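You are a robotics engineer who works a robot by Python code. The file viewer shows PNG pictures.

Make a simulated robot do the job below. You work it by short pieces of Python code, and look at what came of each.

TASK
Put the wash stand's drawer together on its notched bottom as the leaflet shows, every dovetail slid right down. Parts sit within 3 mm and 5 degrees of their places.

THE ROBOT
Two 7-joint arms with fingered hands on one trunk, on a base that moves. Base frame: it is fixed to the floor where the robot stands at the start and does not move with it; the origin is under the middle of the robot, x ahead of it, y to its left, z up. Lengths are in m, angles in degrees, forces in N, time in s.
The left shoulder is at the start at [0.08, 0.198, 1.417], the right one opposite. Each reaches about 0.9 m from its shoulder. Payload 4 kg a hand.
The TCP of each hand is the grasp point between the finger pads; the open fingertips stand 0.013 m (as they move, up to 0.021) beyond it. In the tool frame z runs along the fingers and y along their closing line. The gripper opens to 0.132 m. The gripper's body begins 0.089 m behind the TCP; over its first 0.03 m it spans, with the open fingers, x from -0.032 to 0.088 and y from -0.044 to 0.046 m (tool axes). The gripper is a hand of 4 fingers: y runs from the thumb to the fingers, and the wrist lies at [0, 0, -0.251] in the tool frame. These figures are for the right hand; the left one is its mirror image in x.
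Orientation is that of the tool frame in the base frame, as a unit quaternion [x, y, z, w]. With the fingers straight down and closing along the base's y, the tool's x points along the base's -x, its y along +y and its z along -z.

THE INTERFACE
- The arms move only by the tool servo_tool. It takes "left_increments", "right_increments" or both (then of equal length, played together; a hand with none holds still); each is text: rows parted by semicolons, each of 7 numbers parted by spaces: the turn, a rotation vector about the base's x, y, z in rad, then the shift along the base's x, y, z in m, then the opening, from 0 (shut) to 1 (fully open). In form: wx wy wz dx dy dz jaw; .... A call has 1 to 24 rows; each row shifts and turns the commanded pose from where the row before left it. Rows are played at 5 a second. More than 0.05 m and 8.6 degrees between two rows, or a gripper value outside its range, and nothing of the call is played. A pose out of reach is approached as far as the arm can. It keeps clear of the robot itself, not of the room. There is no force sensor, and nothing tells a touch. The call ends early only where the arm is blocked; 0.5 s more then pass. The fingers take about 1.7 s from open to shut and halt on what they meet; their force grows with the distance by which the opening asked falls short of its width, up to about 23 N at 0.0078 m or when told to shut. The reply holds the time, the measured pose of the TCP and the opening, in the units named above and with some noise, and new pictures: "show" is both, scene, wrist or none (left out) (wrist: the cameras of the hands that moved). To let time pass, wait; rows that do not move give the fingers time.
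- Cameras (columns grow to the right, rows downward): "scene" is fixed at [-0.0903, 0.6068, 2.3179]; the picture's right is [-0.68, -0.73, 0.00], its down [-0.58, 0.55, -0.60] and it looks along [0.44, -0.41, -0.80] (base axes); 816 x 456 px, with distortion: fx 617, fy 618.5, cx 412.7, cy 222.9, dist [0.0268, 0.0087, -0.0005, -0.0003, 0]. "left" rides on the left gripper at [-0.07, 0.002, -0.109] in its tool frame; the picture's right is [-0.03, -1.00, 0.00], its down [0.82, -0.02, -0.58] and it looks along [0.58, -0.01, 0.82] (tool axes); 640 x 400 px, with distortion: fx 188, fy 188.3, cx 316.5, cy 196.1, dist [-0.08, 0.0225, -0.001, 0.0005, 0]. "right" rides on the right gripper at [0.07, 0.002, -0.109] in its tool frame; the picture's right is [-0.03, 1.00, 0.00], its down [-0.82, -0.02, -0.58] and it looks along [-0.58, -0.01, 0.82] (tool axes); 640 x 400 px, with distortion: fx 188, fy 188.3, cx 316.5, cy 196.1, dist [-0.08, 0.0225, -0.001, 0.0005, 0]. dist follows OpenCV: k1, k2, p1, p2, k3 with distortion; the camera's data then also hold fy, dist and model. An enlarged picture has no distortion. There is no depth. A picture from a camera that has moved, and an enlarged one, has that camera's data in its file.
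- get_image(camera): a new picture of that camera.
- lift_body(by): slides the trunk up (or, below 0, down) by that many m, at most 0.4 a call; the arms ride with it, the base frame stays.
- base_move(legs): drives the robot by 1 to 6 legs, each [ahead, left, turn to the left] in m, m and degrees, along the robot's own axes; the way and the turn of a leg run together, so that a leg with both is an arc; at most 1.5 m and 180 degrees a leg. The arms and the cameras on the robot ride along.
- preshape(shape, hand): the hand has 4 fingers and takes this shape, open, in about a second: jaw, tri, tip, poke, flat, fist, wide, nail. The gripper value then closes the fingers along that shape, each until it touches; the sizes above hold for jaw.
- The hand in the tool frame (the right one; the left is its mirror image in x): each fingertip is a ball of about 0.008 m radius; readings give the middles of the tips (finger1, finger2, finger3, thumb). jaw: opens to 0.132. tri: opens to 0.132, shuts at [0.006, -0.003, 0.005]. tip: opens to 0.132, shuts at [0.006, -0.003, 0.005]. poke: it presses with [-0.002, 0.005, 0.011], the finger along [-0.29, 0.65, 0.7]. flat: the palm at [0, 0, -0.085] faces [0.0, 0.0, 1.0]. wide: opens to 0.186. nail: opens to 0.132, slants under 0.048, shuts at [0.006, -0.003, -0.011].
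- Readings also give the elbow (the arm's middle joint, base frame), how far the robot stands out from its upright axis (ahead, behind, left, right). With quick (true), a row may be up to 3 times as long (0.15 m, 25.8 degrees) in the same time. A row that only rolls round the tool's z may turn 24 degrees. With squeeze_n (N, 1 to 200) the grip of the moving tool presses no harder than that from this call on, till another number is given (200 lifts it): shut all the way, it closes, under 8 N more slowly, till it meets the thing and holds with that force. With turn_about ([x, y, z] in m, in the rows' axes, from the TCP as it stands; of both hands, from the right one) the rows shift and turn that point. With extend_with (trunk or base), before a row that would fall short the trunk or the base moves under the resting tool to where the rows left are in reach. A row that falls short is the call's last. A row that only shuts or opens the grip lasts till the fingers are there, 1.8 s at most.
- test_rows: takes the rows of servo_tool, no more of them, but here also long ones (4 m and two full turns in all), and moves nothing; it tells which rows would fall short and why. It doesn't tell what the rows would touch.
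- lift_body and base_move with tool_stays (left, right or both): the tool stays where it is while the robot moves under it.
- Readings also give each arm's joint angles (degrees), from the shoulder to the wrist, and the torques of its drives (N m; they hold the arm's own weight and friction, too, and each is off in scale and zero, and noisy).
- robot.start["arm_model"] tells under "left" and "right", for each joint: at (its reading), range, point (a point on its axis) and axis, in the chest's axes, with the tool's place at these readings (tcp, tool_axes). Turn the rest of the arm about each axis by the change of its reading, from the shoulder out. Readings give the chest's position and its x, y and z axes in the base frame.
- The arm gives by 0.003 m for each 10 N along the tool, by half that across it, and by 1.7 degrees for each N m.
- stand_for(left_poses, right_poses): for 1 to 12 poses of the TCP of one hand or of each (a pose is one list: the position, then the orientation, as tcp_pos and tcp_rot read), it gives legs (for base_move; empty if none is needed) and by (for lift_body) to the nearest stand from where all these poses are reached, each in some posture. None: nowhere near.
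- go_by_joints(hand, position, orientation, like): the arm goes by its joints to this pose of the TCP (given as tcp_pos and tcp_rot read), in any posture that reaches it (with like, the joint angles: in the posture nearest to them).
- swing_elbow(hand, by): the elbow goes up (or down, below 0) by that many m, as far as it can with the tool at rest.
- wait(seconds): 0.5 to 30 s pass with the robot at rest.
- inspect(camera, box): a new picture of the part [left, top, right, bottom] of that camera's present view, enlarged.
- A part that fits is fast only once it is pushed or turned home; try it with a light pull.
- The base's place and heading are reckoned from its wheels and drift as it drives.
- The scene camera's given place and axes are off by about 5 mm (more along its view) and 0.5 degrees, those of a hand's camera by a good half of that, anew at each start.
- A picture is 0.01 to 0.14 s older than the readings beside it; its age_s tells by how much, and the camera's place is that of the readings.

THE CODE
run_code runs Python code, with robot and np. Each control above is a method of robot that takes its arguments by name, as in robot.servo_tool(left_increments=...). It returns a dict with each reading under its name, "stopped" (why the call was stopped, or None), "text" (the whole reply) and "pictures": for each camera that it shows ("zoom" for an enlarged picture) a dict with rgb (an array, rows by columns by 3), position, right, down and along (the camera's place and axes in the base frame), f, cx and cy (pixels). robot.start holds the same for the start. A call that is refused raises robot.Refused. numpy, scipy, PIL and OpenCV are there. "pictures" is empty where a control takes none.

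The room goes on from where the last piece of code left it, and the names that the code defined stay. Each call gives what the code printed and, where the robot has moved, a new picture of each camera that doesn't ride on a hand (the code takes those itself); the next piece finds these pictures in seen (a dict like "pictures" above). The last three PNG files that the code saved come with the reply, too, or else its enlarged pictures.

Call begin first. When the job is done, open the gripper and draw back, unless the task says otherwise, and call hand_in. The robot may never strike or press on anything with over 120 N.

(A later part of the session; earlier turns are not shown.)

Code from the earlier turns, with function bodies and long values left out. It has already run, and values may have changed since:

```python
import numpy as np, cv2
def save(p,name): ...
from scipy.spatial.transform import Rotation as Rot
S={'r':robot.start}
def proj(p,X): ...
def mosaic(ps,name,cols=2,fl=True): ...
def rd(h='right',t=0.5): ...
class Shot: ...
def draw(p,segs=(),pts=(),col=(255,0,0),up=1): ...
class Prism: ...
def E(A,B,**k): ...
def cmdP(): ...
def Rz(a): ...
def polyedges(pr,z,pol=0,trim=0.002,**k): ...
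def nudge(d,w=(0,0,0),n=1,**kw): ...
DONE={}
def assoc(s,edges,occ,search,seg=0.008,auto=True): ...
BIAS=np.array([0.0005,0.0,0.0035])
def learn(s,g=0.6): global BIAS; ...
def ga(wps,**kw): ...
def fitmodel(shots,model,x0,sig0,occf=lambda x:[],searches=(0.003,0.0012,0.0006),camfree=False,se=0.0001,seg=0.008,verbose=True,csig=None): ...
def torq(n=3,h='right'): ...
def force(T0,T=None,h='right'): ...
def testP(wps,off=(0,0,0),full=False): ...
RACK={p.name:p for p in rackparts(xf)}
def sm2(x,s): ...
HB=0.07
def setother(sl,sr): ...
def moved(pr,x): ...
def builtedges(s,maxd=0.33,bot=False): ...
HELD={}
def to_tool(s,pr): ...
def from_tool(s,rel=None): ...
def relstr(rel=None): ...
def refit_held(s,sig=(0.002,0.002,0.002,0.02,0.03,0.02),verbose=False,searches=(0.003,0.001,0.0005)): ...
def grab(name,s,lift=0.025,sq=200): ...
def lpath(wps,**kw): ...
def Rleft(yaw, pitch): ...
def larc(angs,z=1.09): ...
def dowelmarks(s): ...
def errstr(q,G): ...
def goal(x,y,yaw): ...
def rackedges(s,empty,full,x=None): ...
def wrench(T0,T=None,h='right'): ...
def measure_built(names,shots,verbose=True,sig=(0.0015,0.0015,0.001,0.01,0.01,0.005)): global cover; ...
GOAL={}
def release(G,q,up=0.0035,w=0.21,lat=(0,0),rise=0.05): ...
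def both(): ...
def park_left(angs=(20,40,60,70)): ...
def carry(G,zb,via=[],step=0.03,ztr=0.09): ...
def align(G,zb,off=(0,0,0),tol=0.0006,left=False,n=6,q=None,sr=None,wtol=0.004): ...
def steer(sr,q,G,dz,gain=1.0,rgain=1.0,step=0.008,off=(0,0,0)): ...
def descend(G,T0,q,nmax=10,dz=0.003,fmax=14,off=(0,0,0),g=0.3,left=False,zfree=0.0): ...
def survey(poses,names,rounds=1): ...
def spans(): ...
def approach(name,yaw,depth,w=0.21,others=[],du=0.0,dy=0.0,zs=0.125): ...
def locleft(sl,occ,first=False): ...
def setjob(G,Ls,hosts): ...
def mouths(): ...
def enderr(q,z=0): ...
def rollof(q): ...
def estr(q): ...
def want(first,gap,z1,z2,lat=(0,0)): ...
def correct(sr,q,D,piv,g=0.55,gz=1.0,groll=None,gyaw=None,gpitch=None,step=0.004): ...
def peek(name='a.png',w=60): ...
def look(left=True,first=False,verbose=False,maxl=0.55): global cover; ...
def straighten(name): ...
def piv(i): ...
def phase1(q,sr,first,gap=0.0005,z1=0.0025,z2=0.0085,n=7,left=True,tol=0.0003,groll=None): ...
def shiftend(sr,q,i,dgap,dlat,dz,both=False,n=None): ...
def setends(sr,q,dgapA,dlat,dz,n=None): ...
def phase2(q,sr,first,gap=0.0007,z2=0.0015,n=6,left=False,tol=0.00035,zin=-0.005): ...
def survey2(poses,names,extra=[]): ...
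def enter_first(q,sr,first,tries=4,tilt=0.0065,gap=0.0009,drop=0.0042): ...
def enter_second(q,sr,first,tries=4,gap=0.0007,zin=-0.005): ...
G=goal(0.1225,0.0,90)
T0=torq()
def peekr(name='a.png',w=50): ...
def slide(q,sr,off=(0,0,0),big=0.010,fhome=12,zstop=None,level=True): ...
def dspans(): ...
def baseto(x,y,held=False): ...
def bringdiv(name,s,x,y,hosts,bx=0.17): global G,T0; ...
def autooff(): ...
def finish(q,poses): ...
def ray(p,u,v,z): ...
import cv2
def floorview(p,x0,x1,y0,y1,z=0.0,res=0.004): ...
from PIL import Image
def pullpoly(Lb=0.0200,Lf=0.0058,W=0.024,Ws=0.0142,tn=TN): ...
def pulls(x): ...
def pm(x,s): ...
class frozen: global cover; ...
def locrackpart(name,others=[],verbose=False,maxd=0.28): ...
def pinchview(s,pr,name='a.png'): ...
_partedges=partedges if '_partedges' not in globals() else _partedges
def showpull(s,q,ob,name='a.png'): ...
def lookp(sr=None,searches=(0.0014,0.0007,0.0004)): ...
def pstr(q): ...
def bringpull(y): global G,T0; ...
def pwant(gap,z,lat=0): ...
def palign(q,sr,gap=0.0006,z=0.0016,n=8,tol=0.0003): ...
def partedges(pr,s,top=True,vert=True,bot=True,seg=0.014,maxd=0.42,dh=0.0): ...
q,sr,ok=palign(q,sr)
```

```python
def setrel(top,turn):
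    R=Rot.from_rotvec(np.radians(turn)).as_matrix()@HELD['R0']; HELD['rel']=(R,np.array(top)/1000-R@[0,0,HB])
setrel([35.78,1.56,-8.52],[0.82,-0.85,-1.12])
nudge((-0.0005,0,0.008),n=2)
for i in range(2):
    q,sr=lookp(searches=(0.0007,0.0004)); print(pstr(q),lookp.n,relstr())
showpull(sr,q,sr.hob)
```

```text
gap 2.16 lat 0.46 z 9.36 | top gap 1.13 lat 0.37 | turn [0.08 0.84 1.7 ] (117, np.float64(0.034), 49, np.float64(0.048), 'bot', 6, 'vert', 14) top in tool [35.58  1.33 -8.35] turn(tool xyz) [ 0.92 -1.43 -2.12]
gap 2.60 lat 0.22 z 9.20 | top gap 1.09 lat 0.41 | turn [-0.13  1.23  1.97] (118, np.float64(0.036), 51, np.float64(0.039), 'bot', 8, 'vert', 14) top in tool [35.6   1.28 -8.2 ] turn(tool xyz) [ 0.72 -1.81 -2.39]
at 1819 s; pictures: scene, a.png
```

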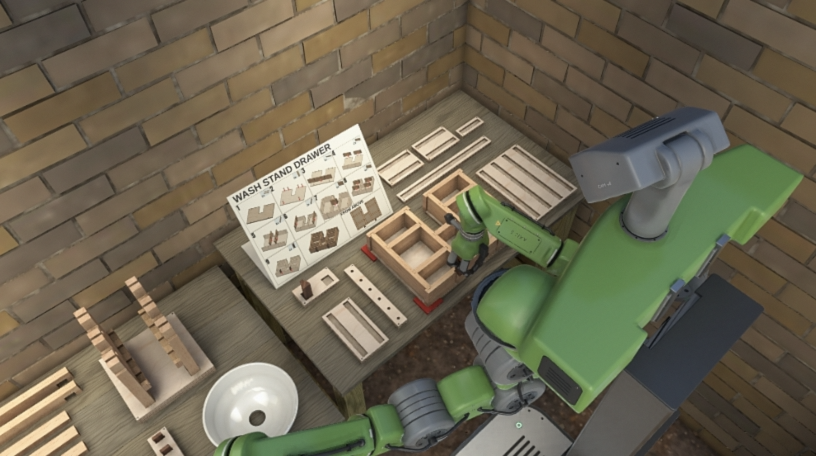

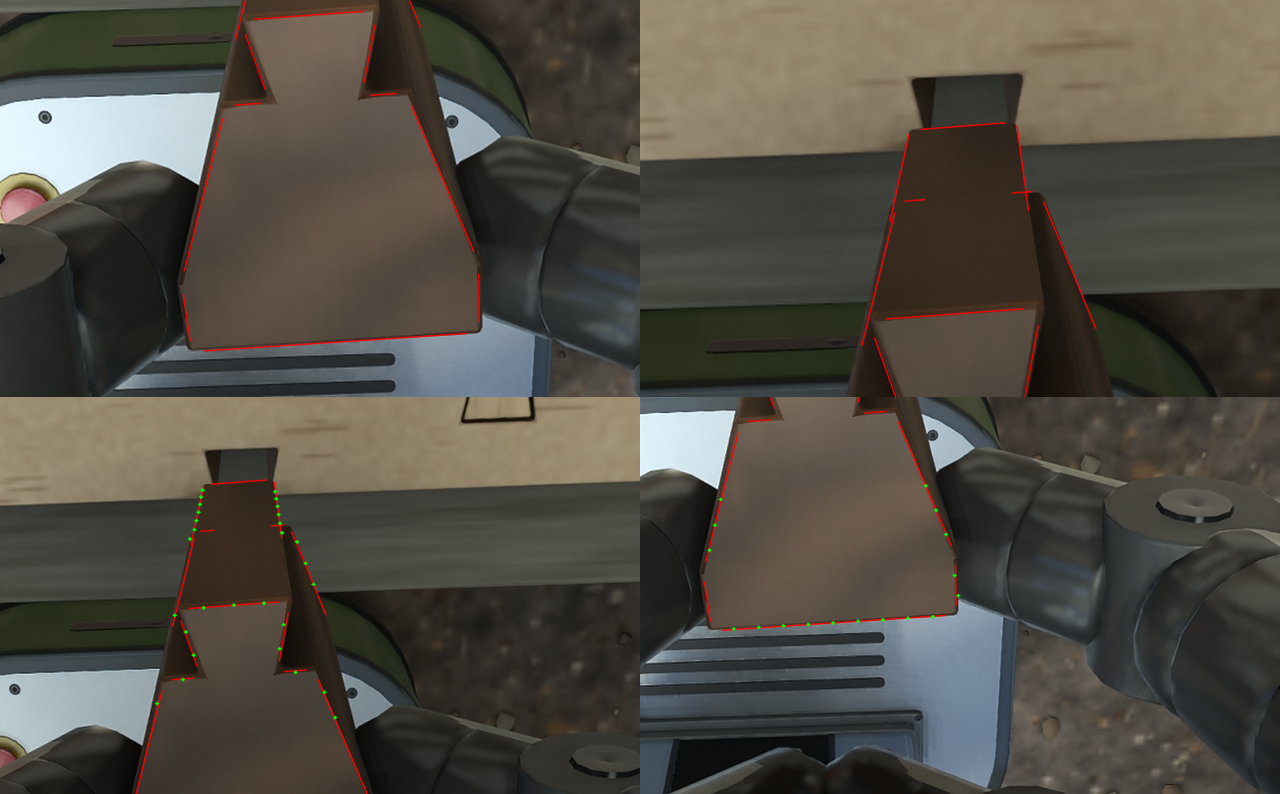

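```python
from scipy.ndimage import map_coordinates
def tipedge(s,q,verbose=False):
    p=s.zoom(q.w([0.005,0,0.0]),w=60); im=p['rgb'].astype(float)
    us=np.arange(-0.003,0.003,0.00005); ys=np.linspace(-0.0022,0.0022,15)
    uv=proj(p,[q.w([0.006+u,y,0]) for u in us for y in ys])
    C=np.stack([map_coordinates(im[...,k],[uv[:,1],uv[:,0]],order=1) for k in range(3)],-1).reshape(len(us),len(ys),3).mean(1)
    Lg=np.log(C+3); ref=Lg[:14].mean(0); d=Lg-ref; lum=d.mean(1); ch=d[:,0]-d[:,2]
    m=np.hypot(lum/0.45,ch/0.3)
    if verbose: print(m[::4].round(1))
    i=np.argmax(m>0.9) if (m>0.9).any() else None
    if i is None: return None
    top=m[i:i+8].max(); th=min(top/2,1.2); j=i
    while j>0 and m[j]>th: j-=1
    while m[j+1]<th: j+=1
    return us[j]+0.00005*(th-m[j])/(m[j+1]-m[j])
def lookp(sr=None,searches=(0.001,0.0005),free=True):
    sr=sr or Shot(); q0=from_tool(sr); wr=builtedges(sr,0.26)
    fitmodel([sr],lambda x,s:wr,[0],[1],occf=lambda x:list(DONE.values())+[q0],searches=(0.003,0.001,0.0005),camfree=True,verbose=False)
    nw=len(fitmodel.OB[0]); mw=np.median(np.abs(fitmodel.res[0]))*1000; du=[]
    for it in range(2 if free else 1):
        pr=from_tool(sr); M=sr.tool()[1].as_matrix(); c=np.array([-0.0168,0,HB-0.014])
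        def mv(x):
            R=Rot.from_rotvec(M@x[3:]).as_matrix()@pr.R; return Prism(pr.poly,pr.h,pr.w(c)+M@x[:3]-R@c,R,pr.name)
        mod=lambda x,s:[e for k,e in enumerate(partedges(mv(x),s)) if not(e.get('kind')=='bot' and (not free or np.linalg.norm(e['A']-e['B'])<0.0095))]
        x,sd=fitmodel([sr],mod,np.zeros(6),(0.0007,0.0007,0.0001,0.02,0.002,0.03),occf=lambda x:[mv(x)]+list(DONE.values()),searches=searches if it==0 else searches[-1:],verbose=False)
        q=mv(x); sr.hob=fitmodel.OB[0]; nh=len(sr.hob); mh=np.median(np.abs(fitmodel.res[0]))*1000
        if free:
            u=tipedge(sr,q); du.append(None if u is None else round(u*1000,2))
            if u is not None:
                ct=np.array([-0.007,0,HB]); R=q.R@Rot.from_rotvec([0,-u/(HB+0.003),0]).as_matrix(); q=Prism(q.poly,q.h,q.w(ct)-R@ct,R,q.name)
        HELD['rel']=to_tool(sr,q)
    lookp.n=(nw,round(float(mw),3),nh,round(float(mh),3),du)
    return q,sr
q,sr=lookp(); print(pstr(q),lookp.n,relstr()); tipedge(sr,q,True)
def showpull(s,q,name='a.png'):
    z=[s.zoom(q.w([-0.008,0,0.07]),w=90),s.zoom(q.w([0.003,0,max(0,HB-q.t[2])+0.005]),w=53)]
    m=partedges(q,s); mosaic([draw(p,[(e['A'],e['B']) for e in m],[]) for p in z]+[draw(p) for p in z],name)
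showpull(sr,q)
```

```text
gap 1.83 lat -0.14 z 9.35 | top gap 0.95 lat 0.11 | turn [-0.19  0.72  1.14] (117, 0.034, 49, 0.058, [np.float64(0.33), np.float64(0.05)]) top in tool [35.76  1.57 -8.36] turn(tool xyz) [ 0.65 -1.3  -1.56]
[0.  0.  0.  0.  0.  0.  0.1 0.1 0.1 0.1 0.1 0.1 0.1 0.1 0.2 0.8 1.7 1.7 1.7 1.6 1.6 1.6 1.7 1.7 1.7 1.7 1.7 1.6 1.6 1.5]
at 1820 s; pictures: scene, a.png
```

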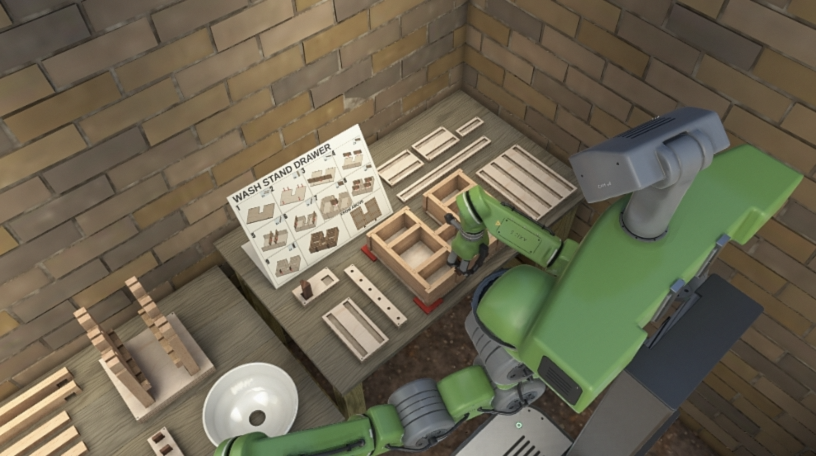

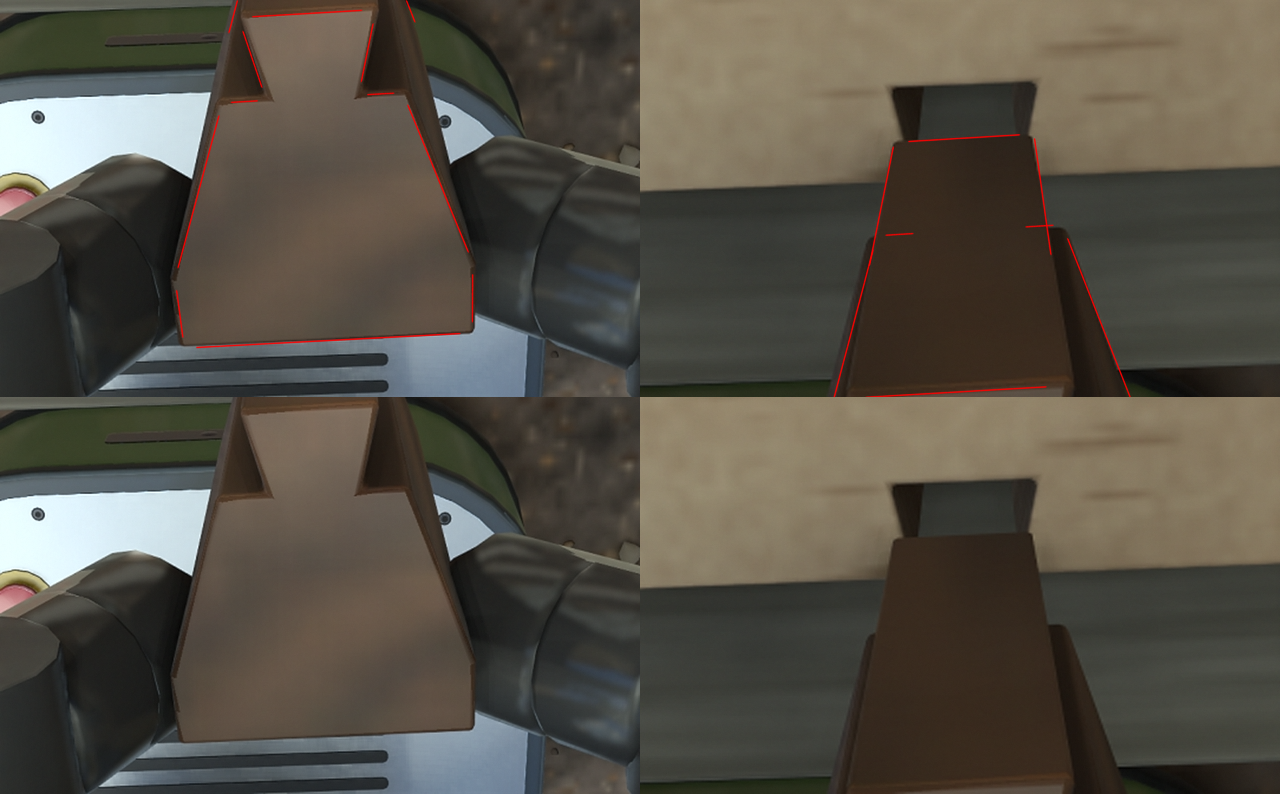

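```python
ims=[]
for i in range(8):
    s=Shot(settle=0) if i%2 else Shot(); s.set(sr.R,sr.t); rd()
    ims.append(s.zoom(q.w([-0.004,0,0.05]),w=130)); u=tipedge(s,q)
    print(S['r']['t'],round(u*1000,2),np.array(S['r']['right_fingertips']).ravel()*1000)
Image.fromarray(np.vstack([np.hstack([cv2.resize(p['rgb'],(400,248)) for p in ims[k*4:k*4+4]]) for k in range(2)])).save('a.png')
```

```text
1820.7 -0.2 [ 17.5  18.3   4.9 -18.4   3.9   3.4 -18.2  -4.7   2.7  18.4 -15.9   5.4]
1821.2 -0.2 [ 17.5  18.3   4.9 -18.4   3.9   3.4 -18.2  -4.7   2.7  18.4 -15.9   5.4]
1822.2 -0.2 [ 17.5  18.3   4.9 -18.4   3.9   3.4 -18.2  -4.7   2.7  18.4 -15.9   5.4]
1822.7 -0.2 [ 17.5  18.3   4.9 -18.4   3.9   3.4 -18.2  -4.7   2.7  18.4 -15.9   5.4]
1823.7 -0.2 [ 17.5  18.3   4.9 -18.4   3.9   3.4 -18.2  -4.7   2.7  18.4 -15.9   5.4]
1824.2 -0.2 [ 17.5  18.3   4.9 -18.4   3.9   3.4 -18.2  -4.7   2.7  18.4 -15.9   5.4]
1825.2 -0.2 [ 17.5  18.3   4.9 -18.4   3.9   3.4 -18.2  -4.7   2.7  18.4 -15.9   5.4]
1825.8 -0.2 [ 17.5  18.3   4.9 -18.4   3.9   3.4 -18.2  -4.7   2.7  18.4 -15.9   5.4]
at 1826 s; pictures: scene, a.png
```

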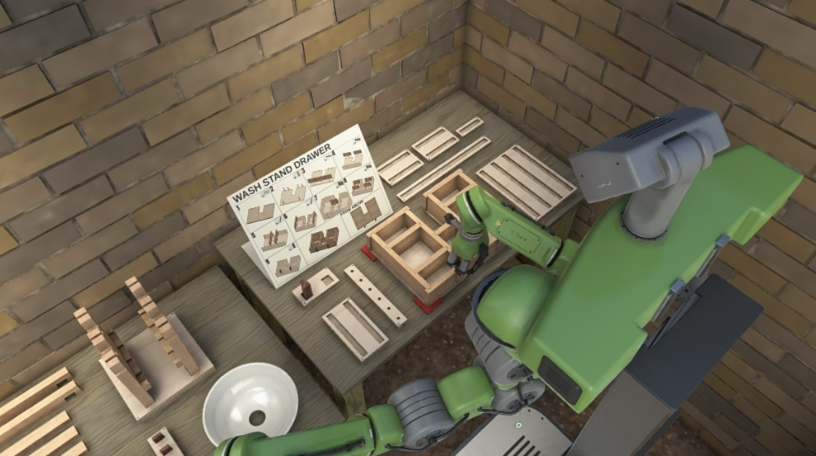

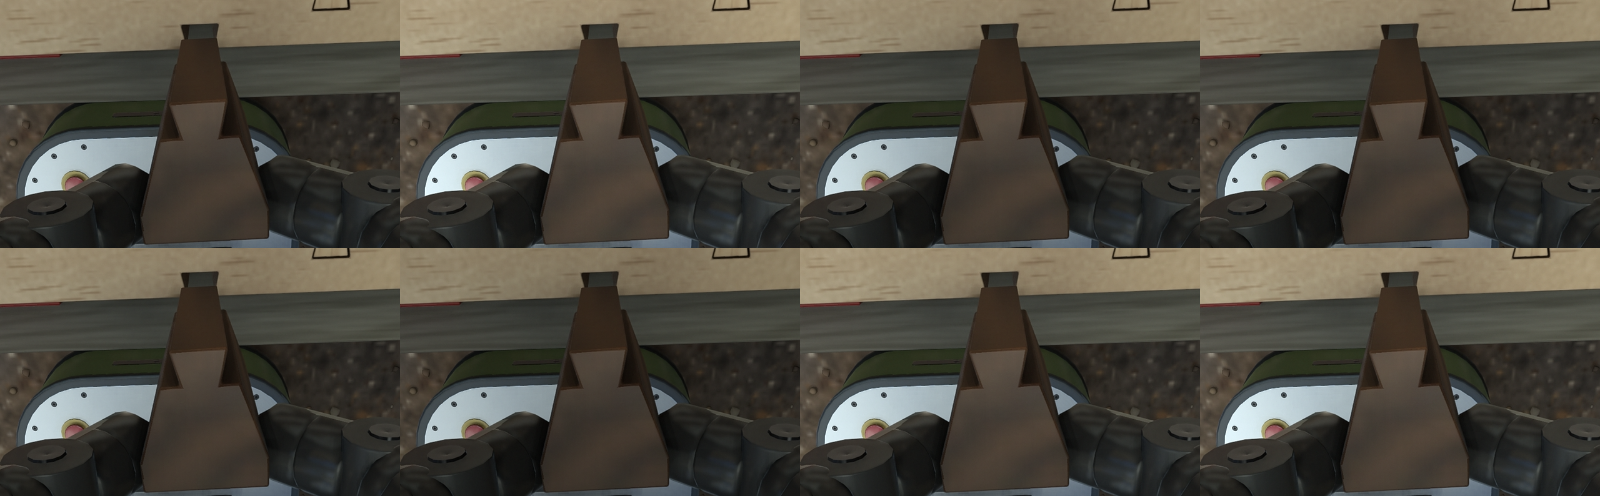

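```python
def palign(q,sr,gap=0.0006,z=0.0016,n=8,tol=0.0003):
    for i in range(n):
        e=enderr(q)[1]; D=pwant(gap,z); w=np.degrees(Rot.from_matrix(D.R@q.R.T).as_rotvec())
        if abs(e[1]+0.003*np.radians(-w[2]))<tol and abs(e[0]-gap)<0.00045 and abs(e[2]-z)<0.0009 and np.abs(w[:2]).max()<1.0 and abs(w[2])<1.5: return q,sr,True
        k=np.where(np.abs(w)>[0.5,0.6,0.8],0.55,0.0)
        correct(sr,q,D,[0.003,0,0],g=0.5,gz=0.85 if e[2]>z+0.003 else 0.6,groll=k[0],gpitch=k[1],gyaw=k[2])
        q,sr=lookp(); print(pstr(q),lookp.n,relstr()[12:])
    return q,sr,False
q,sr=lookp(); print(pstr(q),lookp.n)
q,sr,ok=palign(q,sr,n=6); print(ok); showpull(sr,q)
```

```text
gap 2.03 lat 0.01 z 9.33 | top gap 0.98 lat 0.18 | turn [-0.13  0.86  1.43] (117, 0.034, 49, 0.056, [np.float64(-0.1), np.float64(-0.0)])
gap 1.72 lat 1.35 z 2.91 | top gap 0.88 lat 1.08 | turn [0.23 0.69 0.75] (116, 0.036, 50, 0.075, [np.float64(-0.11), np.float64(-0.06)]) [35.8   1.52 -8.23] turn(tool xyz) [ 0.73 -1.52 -1.67]
gap 0.49 lat 0.18 z 1.77 | top gap 0.53 lat -0.07 | turn [ 0.2  -0.03  0.78] (116, 0.028, 51, 0.053, [np.float64(-0.03), np.float64(-0.06)]) [35.74  1.52 -8.33] turn(tool xyz) [ 0.73 -1.47 -1.7 ]
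True
at 1829 s; pictures: scene, a.png
```

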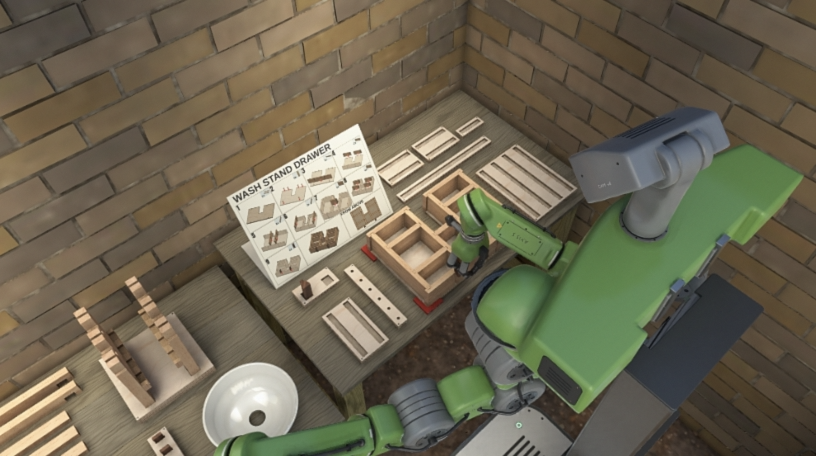

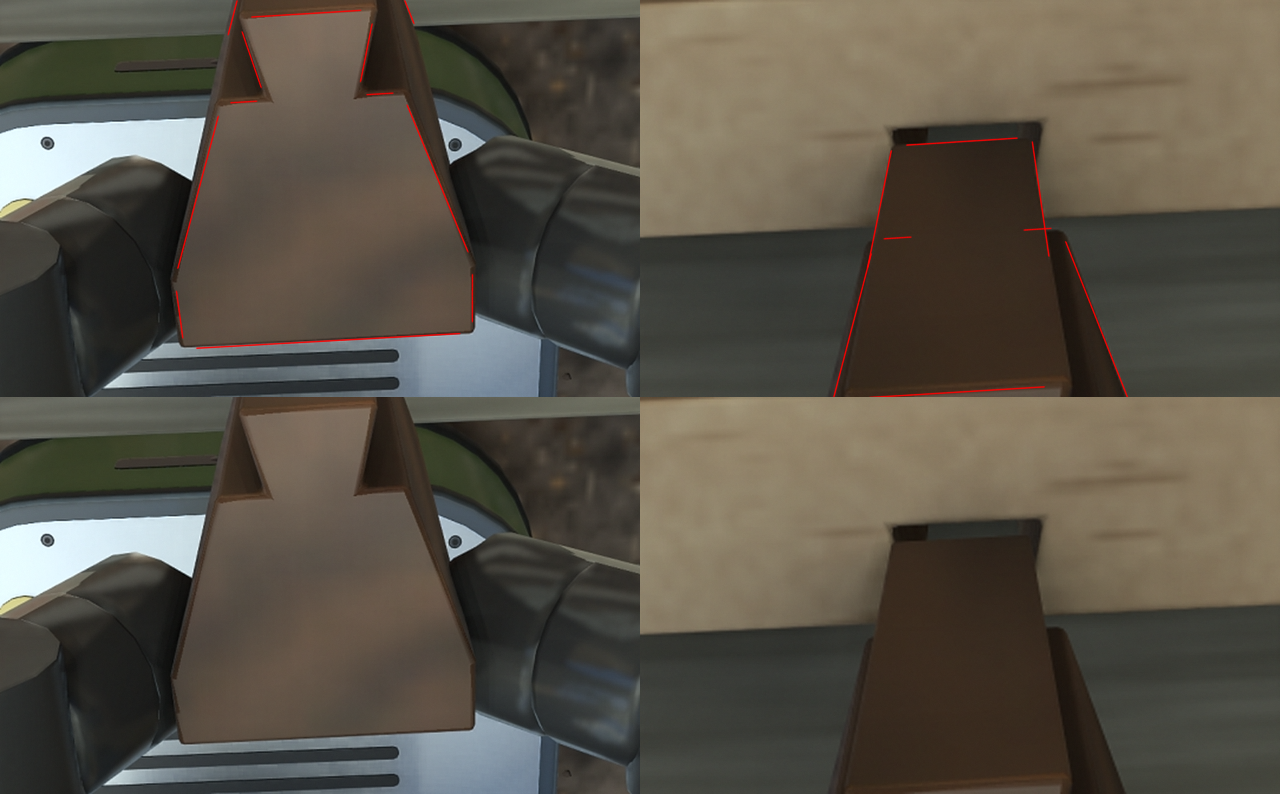

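```python
nudge((0.00005,-0.00015,-0.0033),n=3); print(force(T0).round(1))
q,sr=lookp(); print(pstr(q),lookp.n,relstr()); showpull(sr,q)
```

```text
[-0.3 -0.1  0.3]
gap 0.66 lat -0.11 z -0.89 | top gap 0.67 lat -0.43 | turn [ 0.26 -0.    0.68] (115, 0.036, 52, 0.057, [np.float64(-0.2), np.float64(-0.18)]) top in tool [35.79  1.54 -8.44] turn(tool xyz) [ 0.8 -1.5 -1.6]
at 1831 s; pictures: scene, a.png
```

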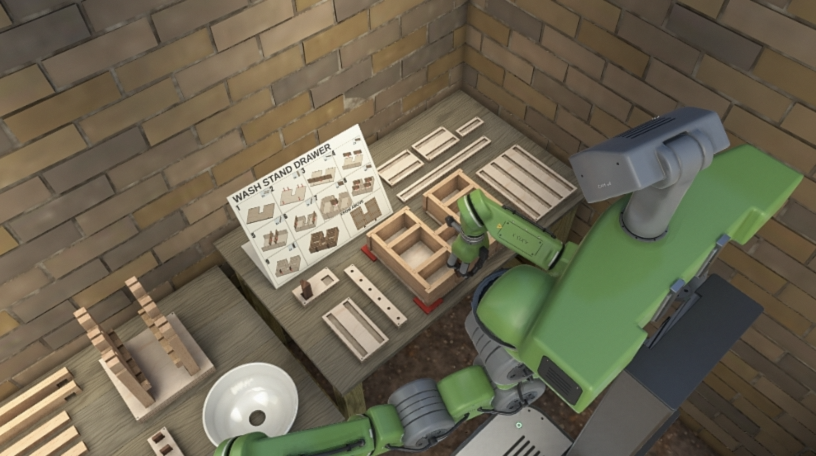

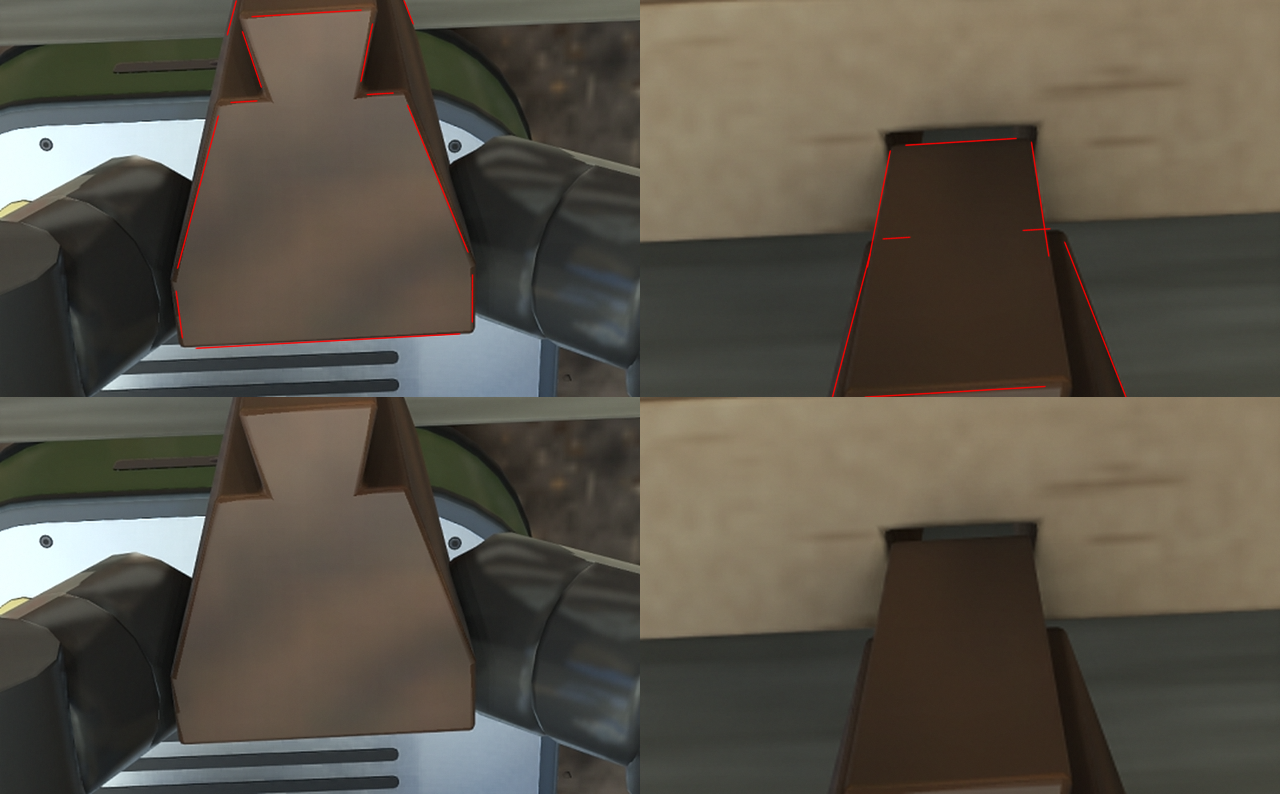

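```python
for dz in (0.002,0.003):
    r0=HELD['rel'][0].copy(); e=enderr(q)[1]
    nudge((0.3*(e[0]-0.0006),-0.3*e[1],-dz),n=2); F=force(T0)
    q,sr=lookp(free=enderr(q)[1][2]>-0.002); print(F.round(1),pstr(q),lookp.n,relstr())
    if F[2]>2: break
showpull(sr,q)
```

```text
[-0.   0.1  0.1] gap -0.34 lat -0.66 z -2.39 | top gap 0.28 lat -0.87 | turn [ 0.18 -0.5  -0.16] (113, 0.033, 52, 0.052, [np.float64(0.47), np.float64(0.03)]) top in tool [36.    1.94 -8.7 ] turn(tool xyz) [ 0.68 -1.   -0.75]
[-0.7  0.2  0.6] gap -0.45 lat 0.00 z -5.93 | top gap 0.14 lat -0.76 | turn [ 0.63 -0.48 -0.27] (111, 0.029, 43, 0.099, []) top in tool [36.32  2.03 -8.77] turn(tool xyz) [ 1.13 -1.05 -0.61]
at 1835 s; pictures: scene, a.png
```

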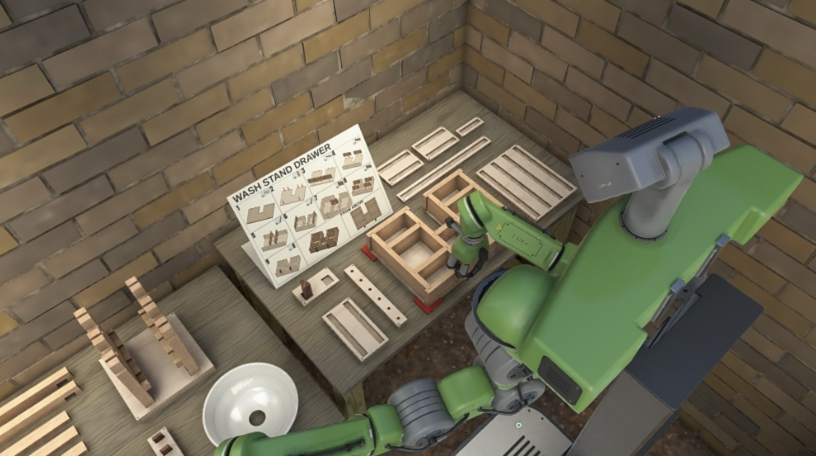

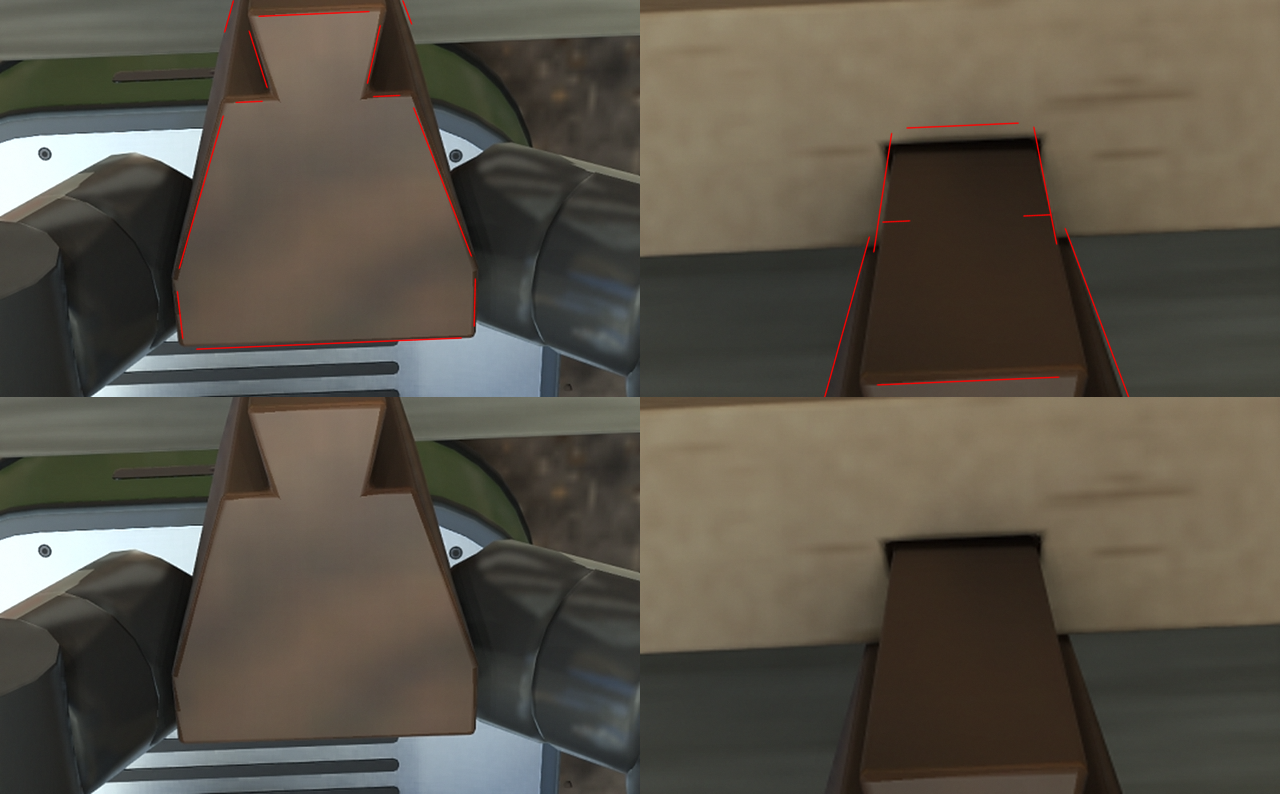

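```python
def pslide(q,sr,zend,dzmax=0.008,fmax=4,n=12,g=0.45):
    for i in range(n):
        zt=q.w([0,0,HB])[2]-HB
        if zt<zend+0.0008: break
        t=enderr(q,HB)[1]; dz=min(dzmax,zt-zend)
        nudge((g*(t[0]-0.0005),-g*t[1],-dz),n=max(1,int(round(dz/0.0025)))); F=force(T0)
        q,sr=lookp(free=False); print(F.round(1),pstr(q),lookp.n,relstr()[12:])
        if F[2]>fmax or np.abs(F[:2]).max()>6: break
    return q,sr
q,sr=pslide(q,sr,0.018); showpull(sr,q); save(sr.full,'b.png')
```

```text
[-0.2  0.   0.3] gap 0.73 lat -0.21 z -13.14 | top gap 1.11 lat -0.27 | turn [ 0.05 -0.31 -0.45] (105, 0.026, 40, 0.073, []) [36.05  1.98 -8.88] turn(tool xyz) [ 0.66 -1.05 -0.78]
[-1.   1.2  1.3] gap 0.05 lat 0.13 z -21.48 | top gap 0.44 lat -0.94 | turn [ 0.88 -0.31 -0.55] (106, 0.027, 39, 0.102, []) [36.25  1.96 -8.78] turn(tool xyz) [ 1.41 -1.02 -0.58]
[-0.8  0.7  1.7] gap 0.79 lat -0.17 z -29.86 | top gap 1.17 lat -0.38 | turn [ 0.17 -0.32 -0.05] (103, 0.023, 35, 0.054, []) [35.98  1.85 -8.83] turn(tool xyz) [ 0.74 -1.02 -1.11]
[-0.1 -1.   0.7] gap 0.16 lat 0.63 z -37.76 | top gap 0.67 lat 0.20 | turn [ 0.36 -0.41 -0.82] (104, 0.026, 33, 0.052, []) [36.12  1.89 -8.8 ] turn(tool xyz) [ 1.02 -0.98 -0.42]
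[-2.5 -0.8  1.9] gap -0.26 lat 0.25 z -44.40 | top gap 0.25 lat 0.10 | turn [ 0.12 -0.42 -0.58] (95, 0.041, 32, 0.027, []) [36.13  1.84 -8.81] turn(tool xyz) [ 0.76 -0.99 -0.61]
[-3.   0.5  1.8] gap 0.20 lat 0.53 z -53.78 | top gap 0.60 lat -0.13 | turn [ 0.53 -0.33  0.43] (94, 0.034, 32, 0.076, []) [35.86  1.63 -8.89] turn(tool xyz) [ 1.16 -1.04 -1.52]
at 1852 s; pictures: scene, a.png, b.png
```

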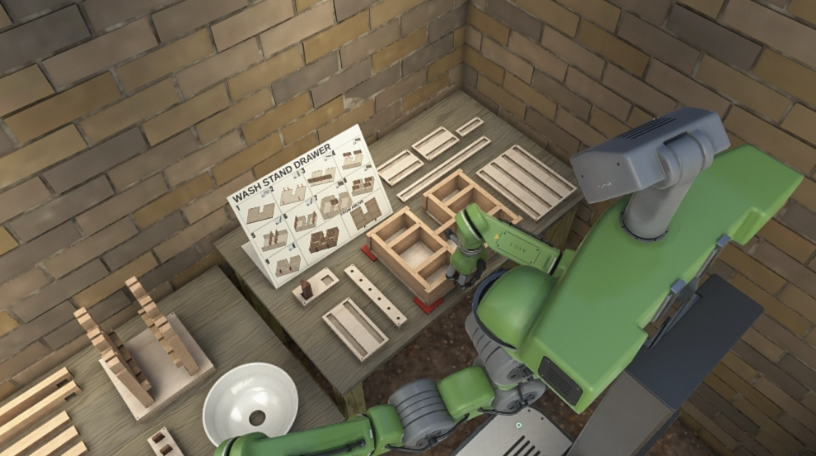

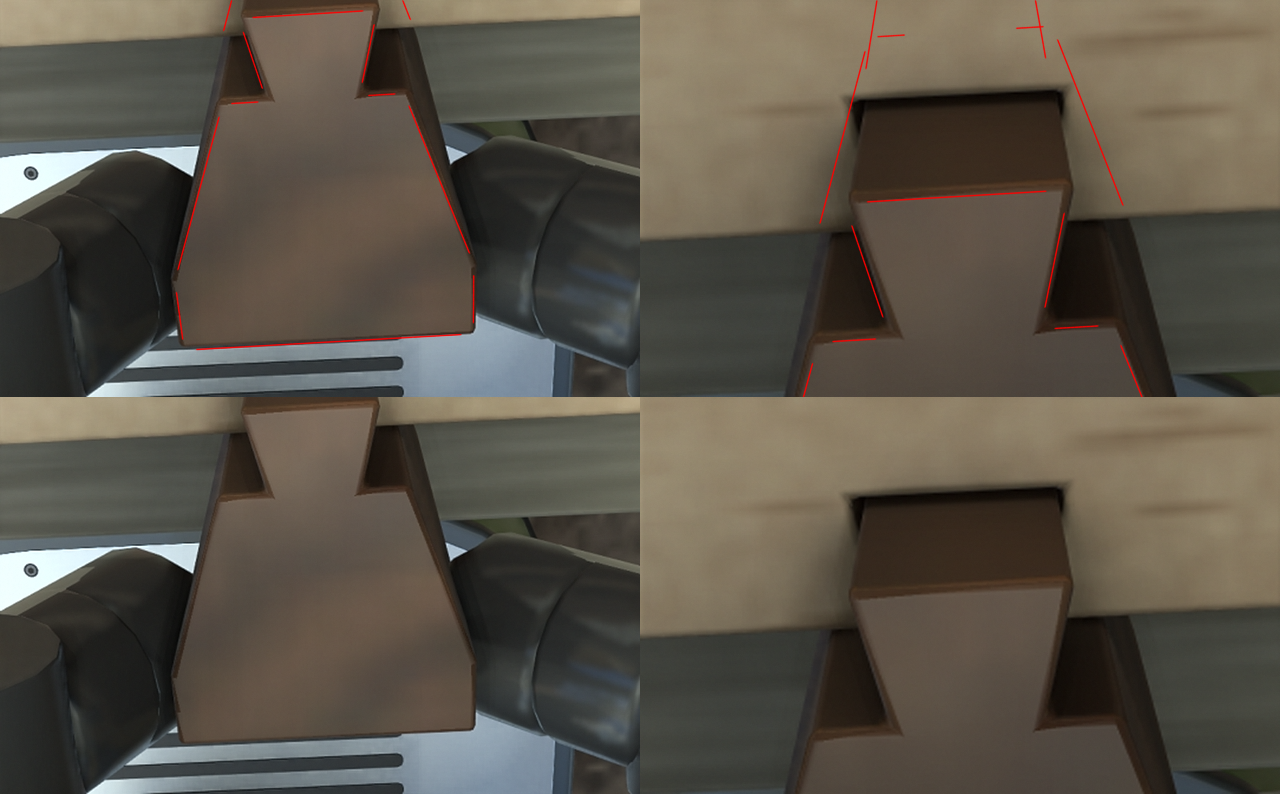

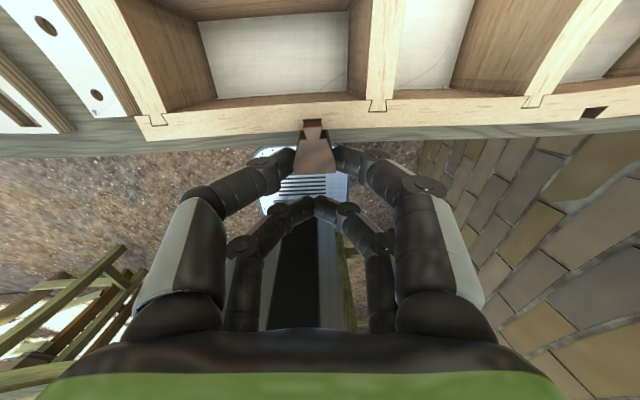

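```python
nudge((-0.0003,0,-0.003)); q,sr=lookp(free=False)
q,sr=pslide(q,sr,0.003,dzmax=0.005)
for i in range(4):
    t=enderr(q,HB)[1]; nudge((0.3*(t[0]-0.0006),-0.3*t[1],-0.002)); F=force(T0); q,sr=lookp(free=False); print(F.round(1),pstr(q),lookp.n,relstr()[12:])
    if F[2]>4.5: break
showpull(sr,q)
```

```text
[0.4 1.2 1.1] gap 1.36 lat 2.62 z -61.45 | top gap 1.65 lat 0.23 | turn [ 1.96 -0.24  0.61] (95, 0.034, 32, 0.106, []) [35.85  1.52 -9.09] turn(tool xyz) [ 2.62 -1.14 -1.66]
[-1.3 -0.1  1.8] gap 0.36 lat 1.77 z -66.56 | top gap 0.68 lat 0.11 | turn [ 1.36 -0.26 -0.11] (94, 0.034, 31, 0.099, []) [36.17  1.69 -9.06] turn(tool xyz) [ 2.01 -1.09 -1.  ]
[-1.5 -0.7  1.6] gap 0.43 lat 0.98 z -69.17 | top gap 0.70 lat 0.32 | turn [ 0.53 -0.22  0.05] (89, 0.036, 32, 0.041, []) [36.16  1.74 -9.04] turn(tool xyz) [ 1.21 -1.09 -1.22]
[-1.1  0.4  1.9] gap 0.35 lat 0.11 z -70.63 | top gap 0.69 lat 0.15 | turn [-0.04 -0.27  0.6 ] (91, 0.036, 32, 0.074, []) [36.1   1.54 -9.03] turn(tool xyz) [ 0.63 -1.09 -1.7 ]
[-1.5  1.7  5.1] gap 0.30 lat -0.34 z -71.13 | top gap 0.86 lat 0.10 | turn [-0.37 -0.45  1.88] (92, 0.035, 30, 0.056, []) [35.78  1.16 -9.09] turn(tool xyz) [ 0.29 -1.11 -2.82]
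at 1864 s; pictures: scene, a.png
```

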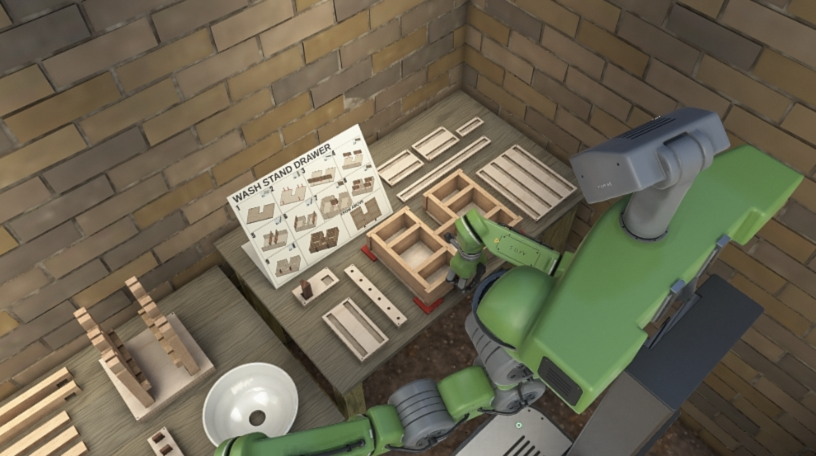

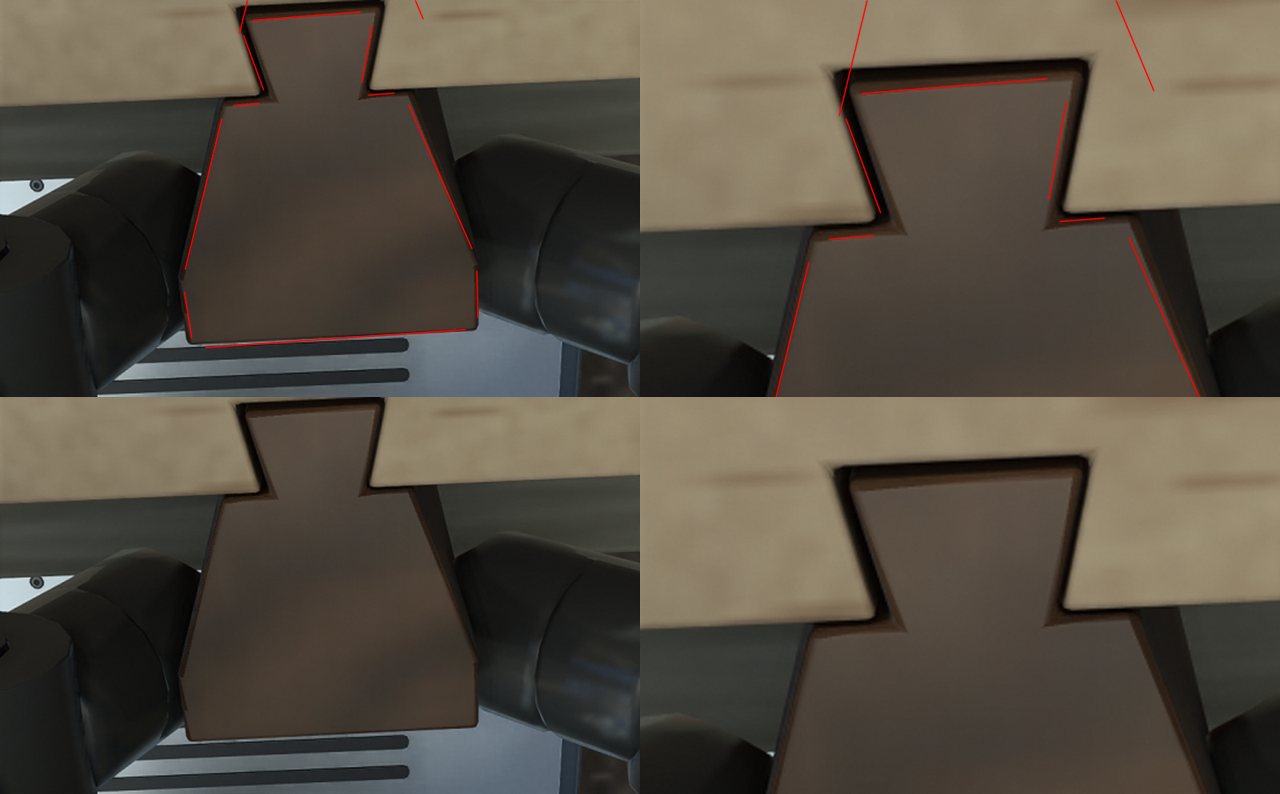

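```python
qq=pwant(0.0006,-HB); qq=Prism(qq.poly,HB,qq.t,qq.R,'pull0')
release(G,qq,up=0.001,w=0.27,lat=(0,0),rise=0.04)
def checkpull(name,poses):
    shots=[]
    for pos,yaw in poses:
        ga([(pos,yaw)],astep=8); s=Shot(); s.w=[e for e in builtedges(s,0.26) if not str(e.get('own','')).startswith('pull')]
        fitmodel([s],lambda x,s:s.w,[0],[1],occf=lambda x:list(DONE.values()),searches=(0.003,0.001,0.0005),camfree=True,verbose=False)
        assoc(s,partedges(DONE[name],s,bot=False),list(DONE.values()),0.001); s.v=s.zoom(DONE[name].w([-0.005,0,0.06]),w=80); shots.append(s)
    b=DONE[name]; mv=lambda x:moved(b,x)
    with frozen():
        x,sd=fitmodel(shots,lambda x,s:s.w+partedges(mv(x),s,bot=False),np.zeros(6),[0.001,0.001,0.002,0.002,0.002,0.03],occf=lambda x:[p for k,p in DONE.items() if k!=name]+[mv(x)],searches=(0.0012,0.0006),camfree=True,verbose=False)
    p=mv(x); DONE[name]=Prism(p.poly,p.h,p.t,p.R,name); print(name,errstr(DONE[name],GOAL[name]),(sd*1000).round(2))
    mosaic([draw(s.v,[(e['A'],e['B']) for e in polyedges(DONE[name],HB,trim=0.0005)],[]) for s in shots],'a.png'); learn(shots[-1]); return shots
y=0.082
sh=checkpull('pull0',[((-0.045,y,0.11),180),((-0.03,y+0.05,0.12),180),((-0.03,y-0.05,0.12),180)])
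```

```text
pull0 bottom [-1.09 -0.46  0.39] turn [-0.   -0.11  1.94] ends [-1.1 -0.7  0.4] [-1.1 -0.3  0.4] [0.08 0.08 0.11 1.96 1.94 4.16]
at 1872 s; pictures: scene, a.png
```

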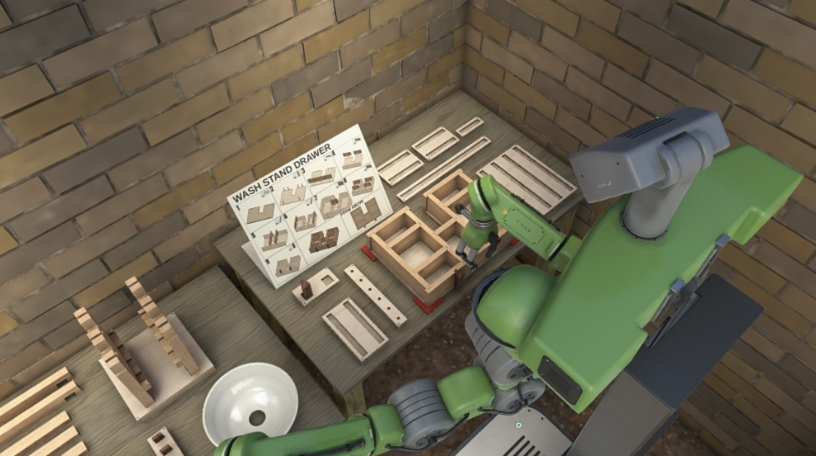

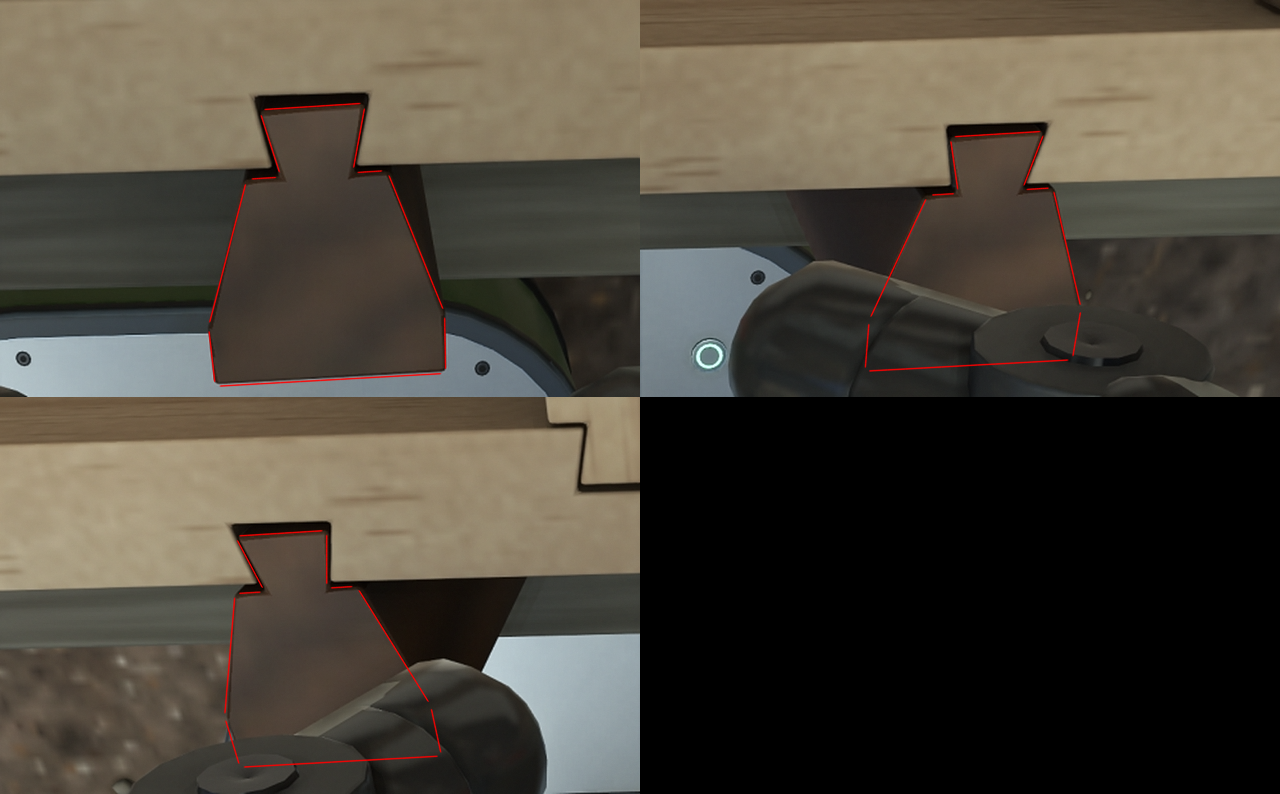

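```python
c=cmdP()[0]+BIAS
ga([((c[0],c[1],0.17),),((0.12,0.10,0.17),180)])
s=baseto(0.14,0.165)
ga([((0.19,0.38,0.14),180)])
RACK['pull1']=Prism(pullpoly(0.0197,0.0060,0.0237,0.0133),HB,RACK['pull1'].t,RACK['pull1'].R,'pull1')
s=approach('pull1',180,0.014,w=0.25,others=[],du=-0.0353,zs=0.12)
save(s.full,'b.png'); pinchview(s,RACK['pull1'])
```

```text
base [0.143, 0.1622, -1.1] None [0.1488, 0.1646, 1.4223]
[]
n 223 inl 151 med 0.123 x [0.] sd [1000.      0.3     0.32    0.14    0.08    0.07    0.05]
reloc: shift [-1.2 -1.   0.4] yaw 0.13 PB [ 0.4993 -0.1693  0.8325] -1.26
223
hover (array([ 1.86131089,  3.13877495, -1.85795681]), array([-0.02458549, -0.01113672, -0.33619052])) 45 [0.16 0.14 0.24] w 0.0318
  above (tool) [ -0.54   1.39 -26.2 ]
  above (tool) [ -0.05   0.96 -25.98]
  above (tool) [ -0.14  -0.15 -26.03]
  grip err (tool) [-0.26 -1.14 -0.53] [-0.01  0.01  0.18] 44 F [ 0.2  0.2 -0.2]
  grip err (tool) [-0.27 -0.22 -1.06] [0.02 0.13 0.17] 45 F [0.  0.1 0.1]
at 1894 s; pictures: scene, b.png, a.png
```

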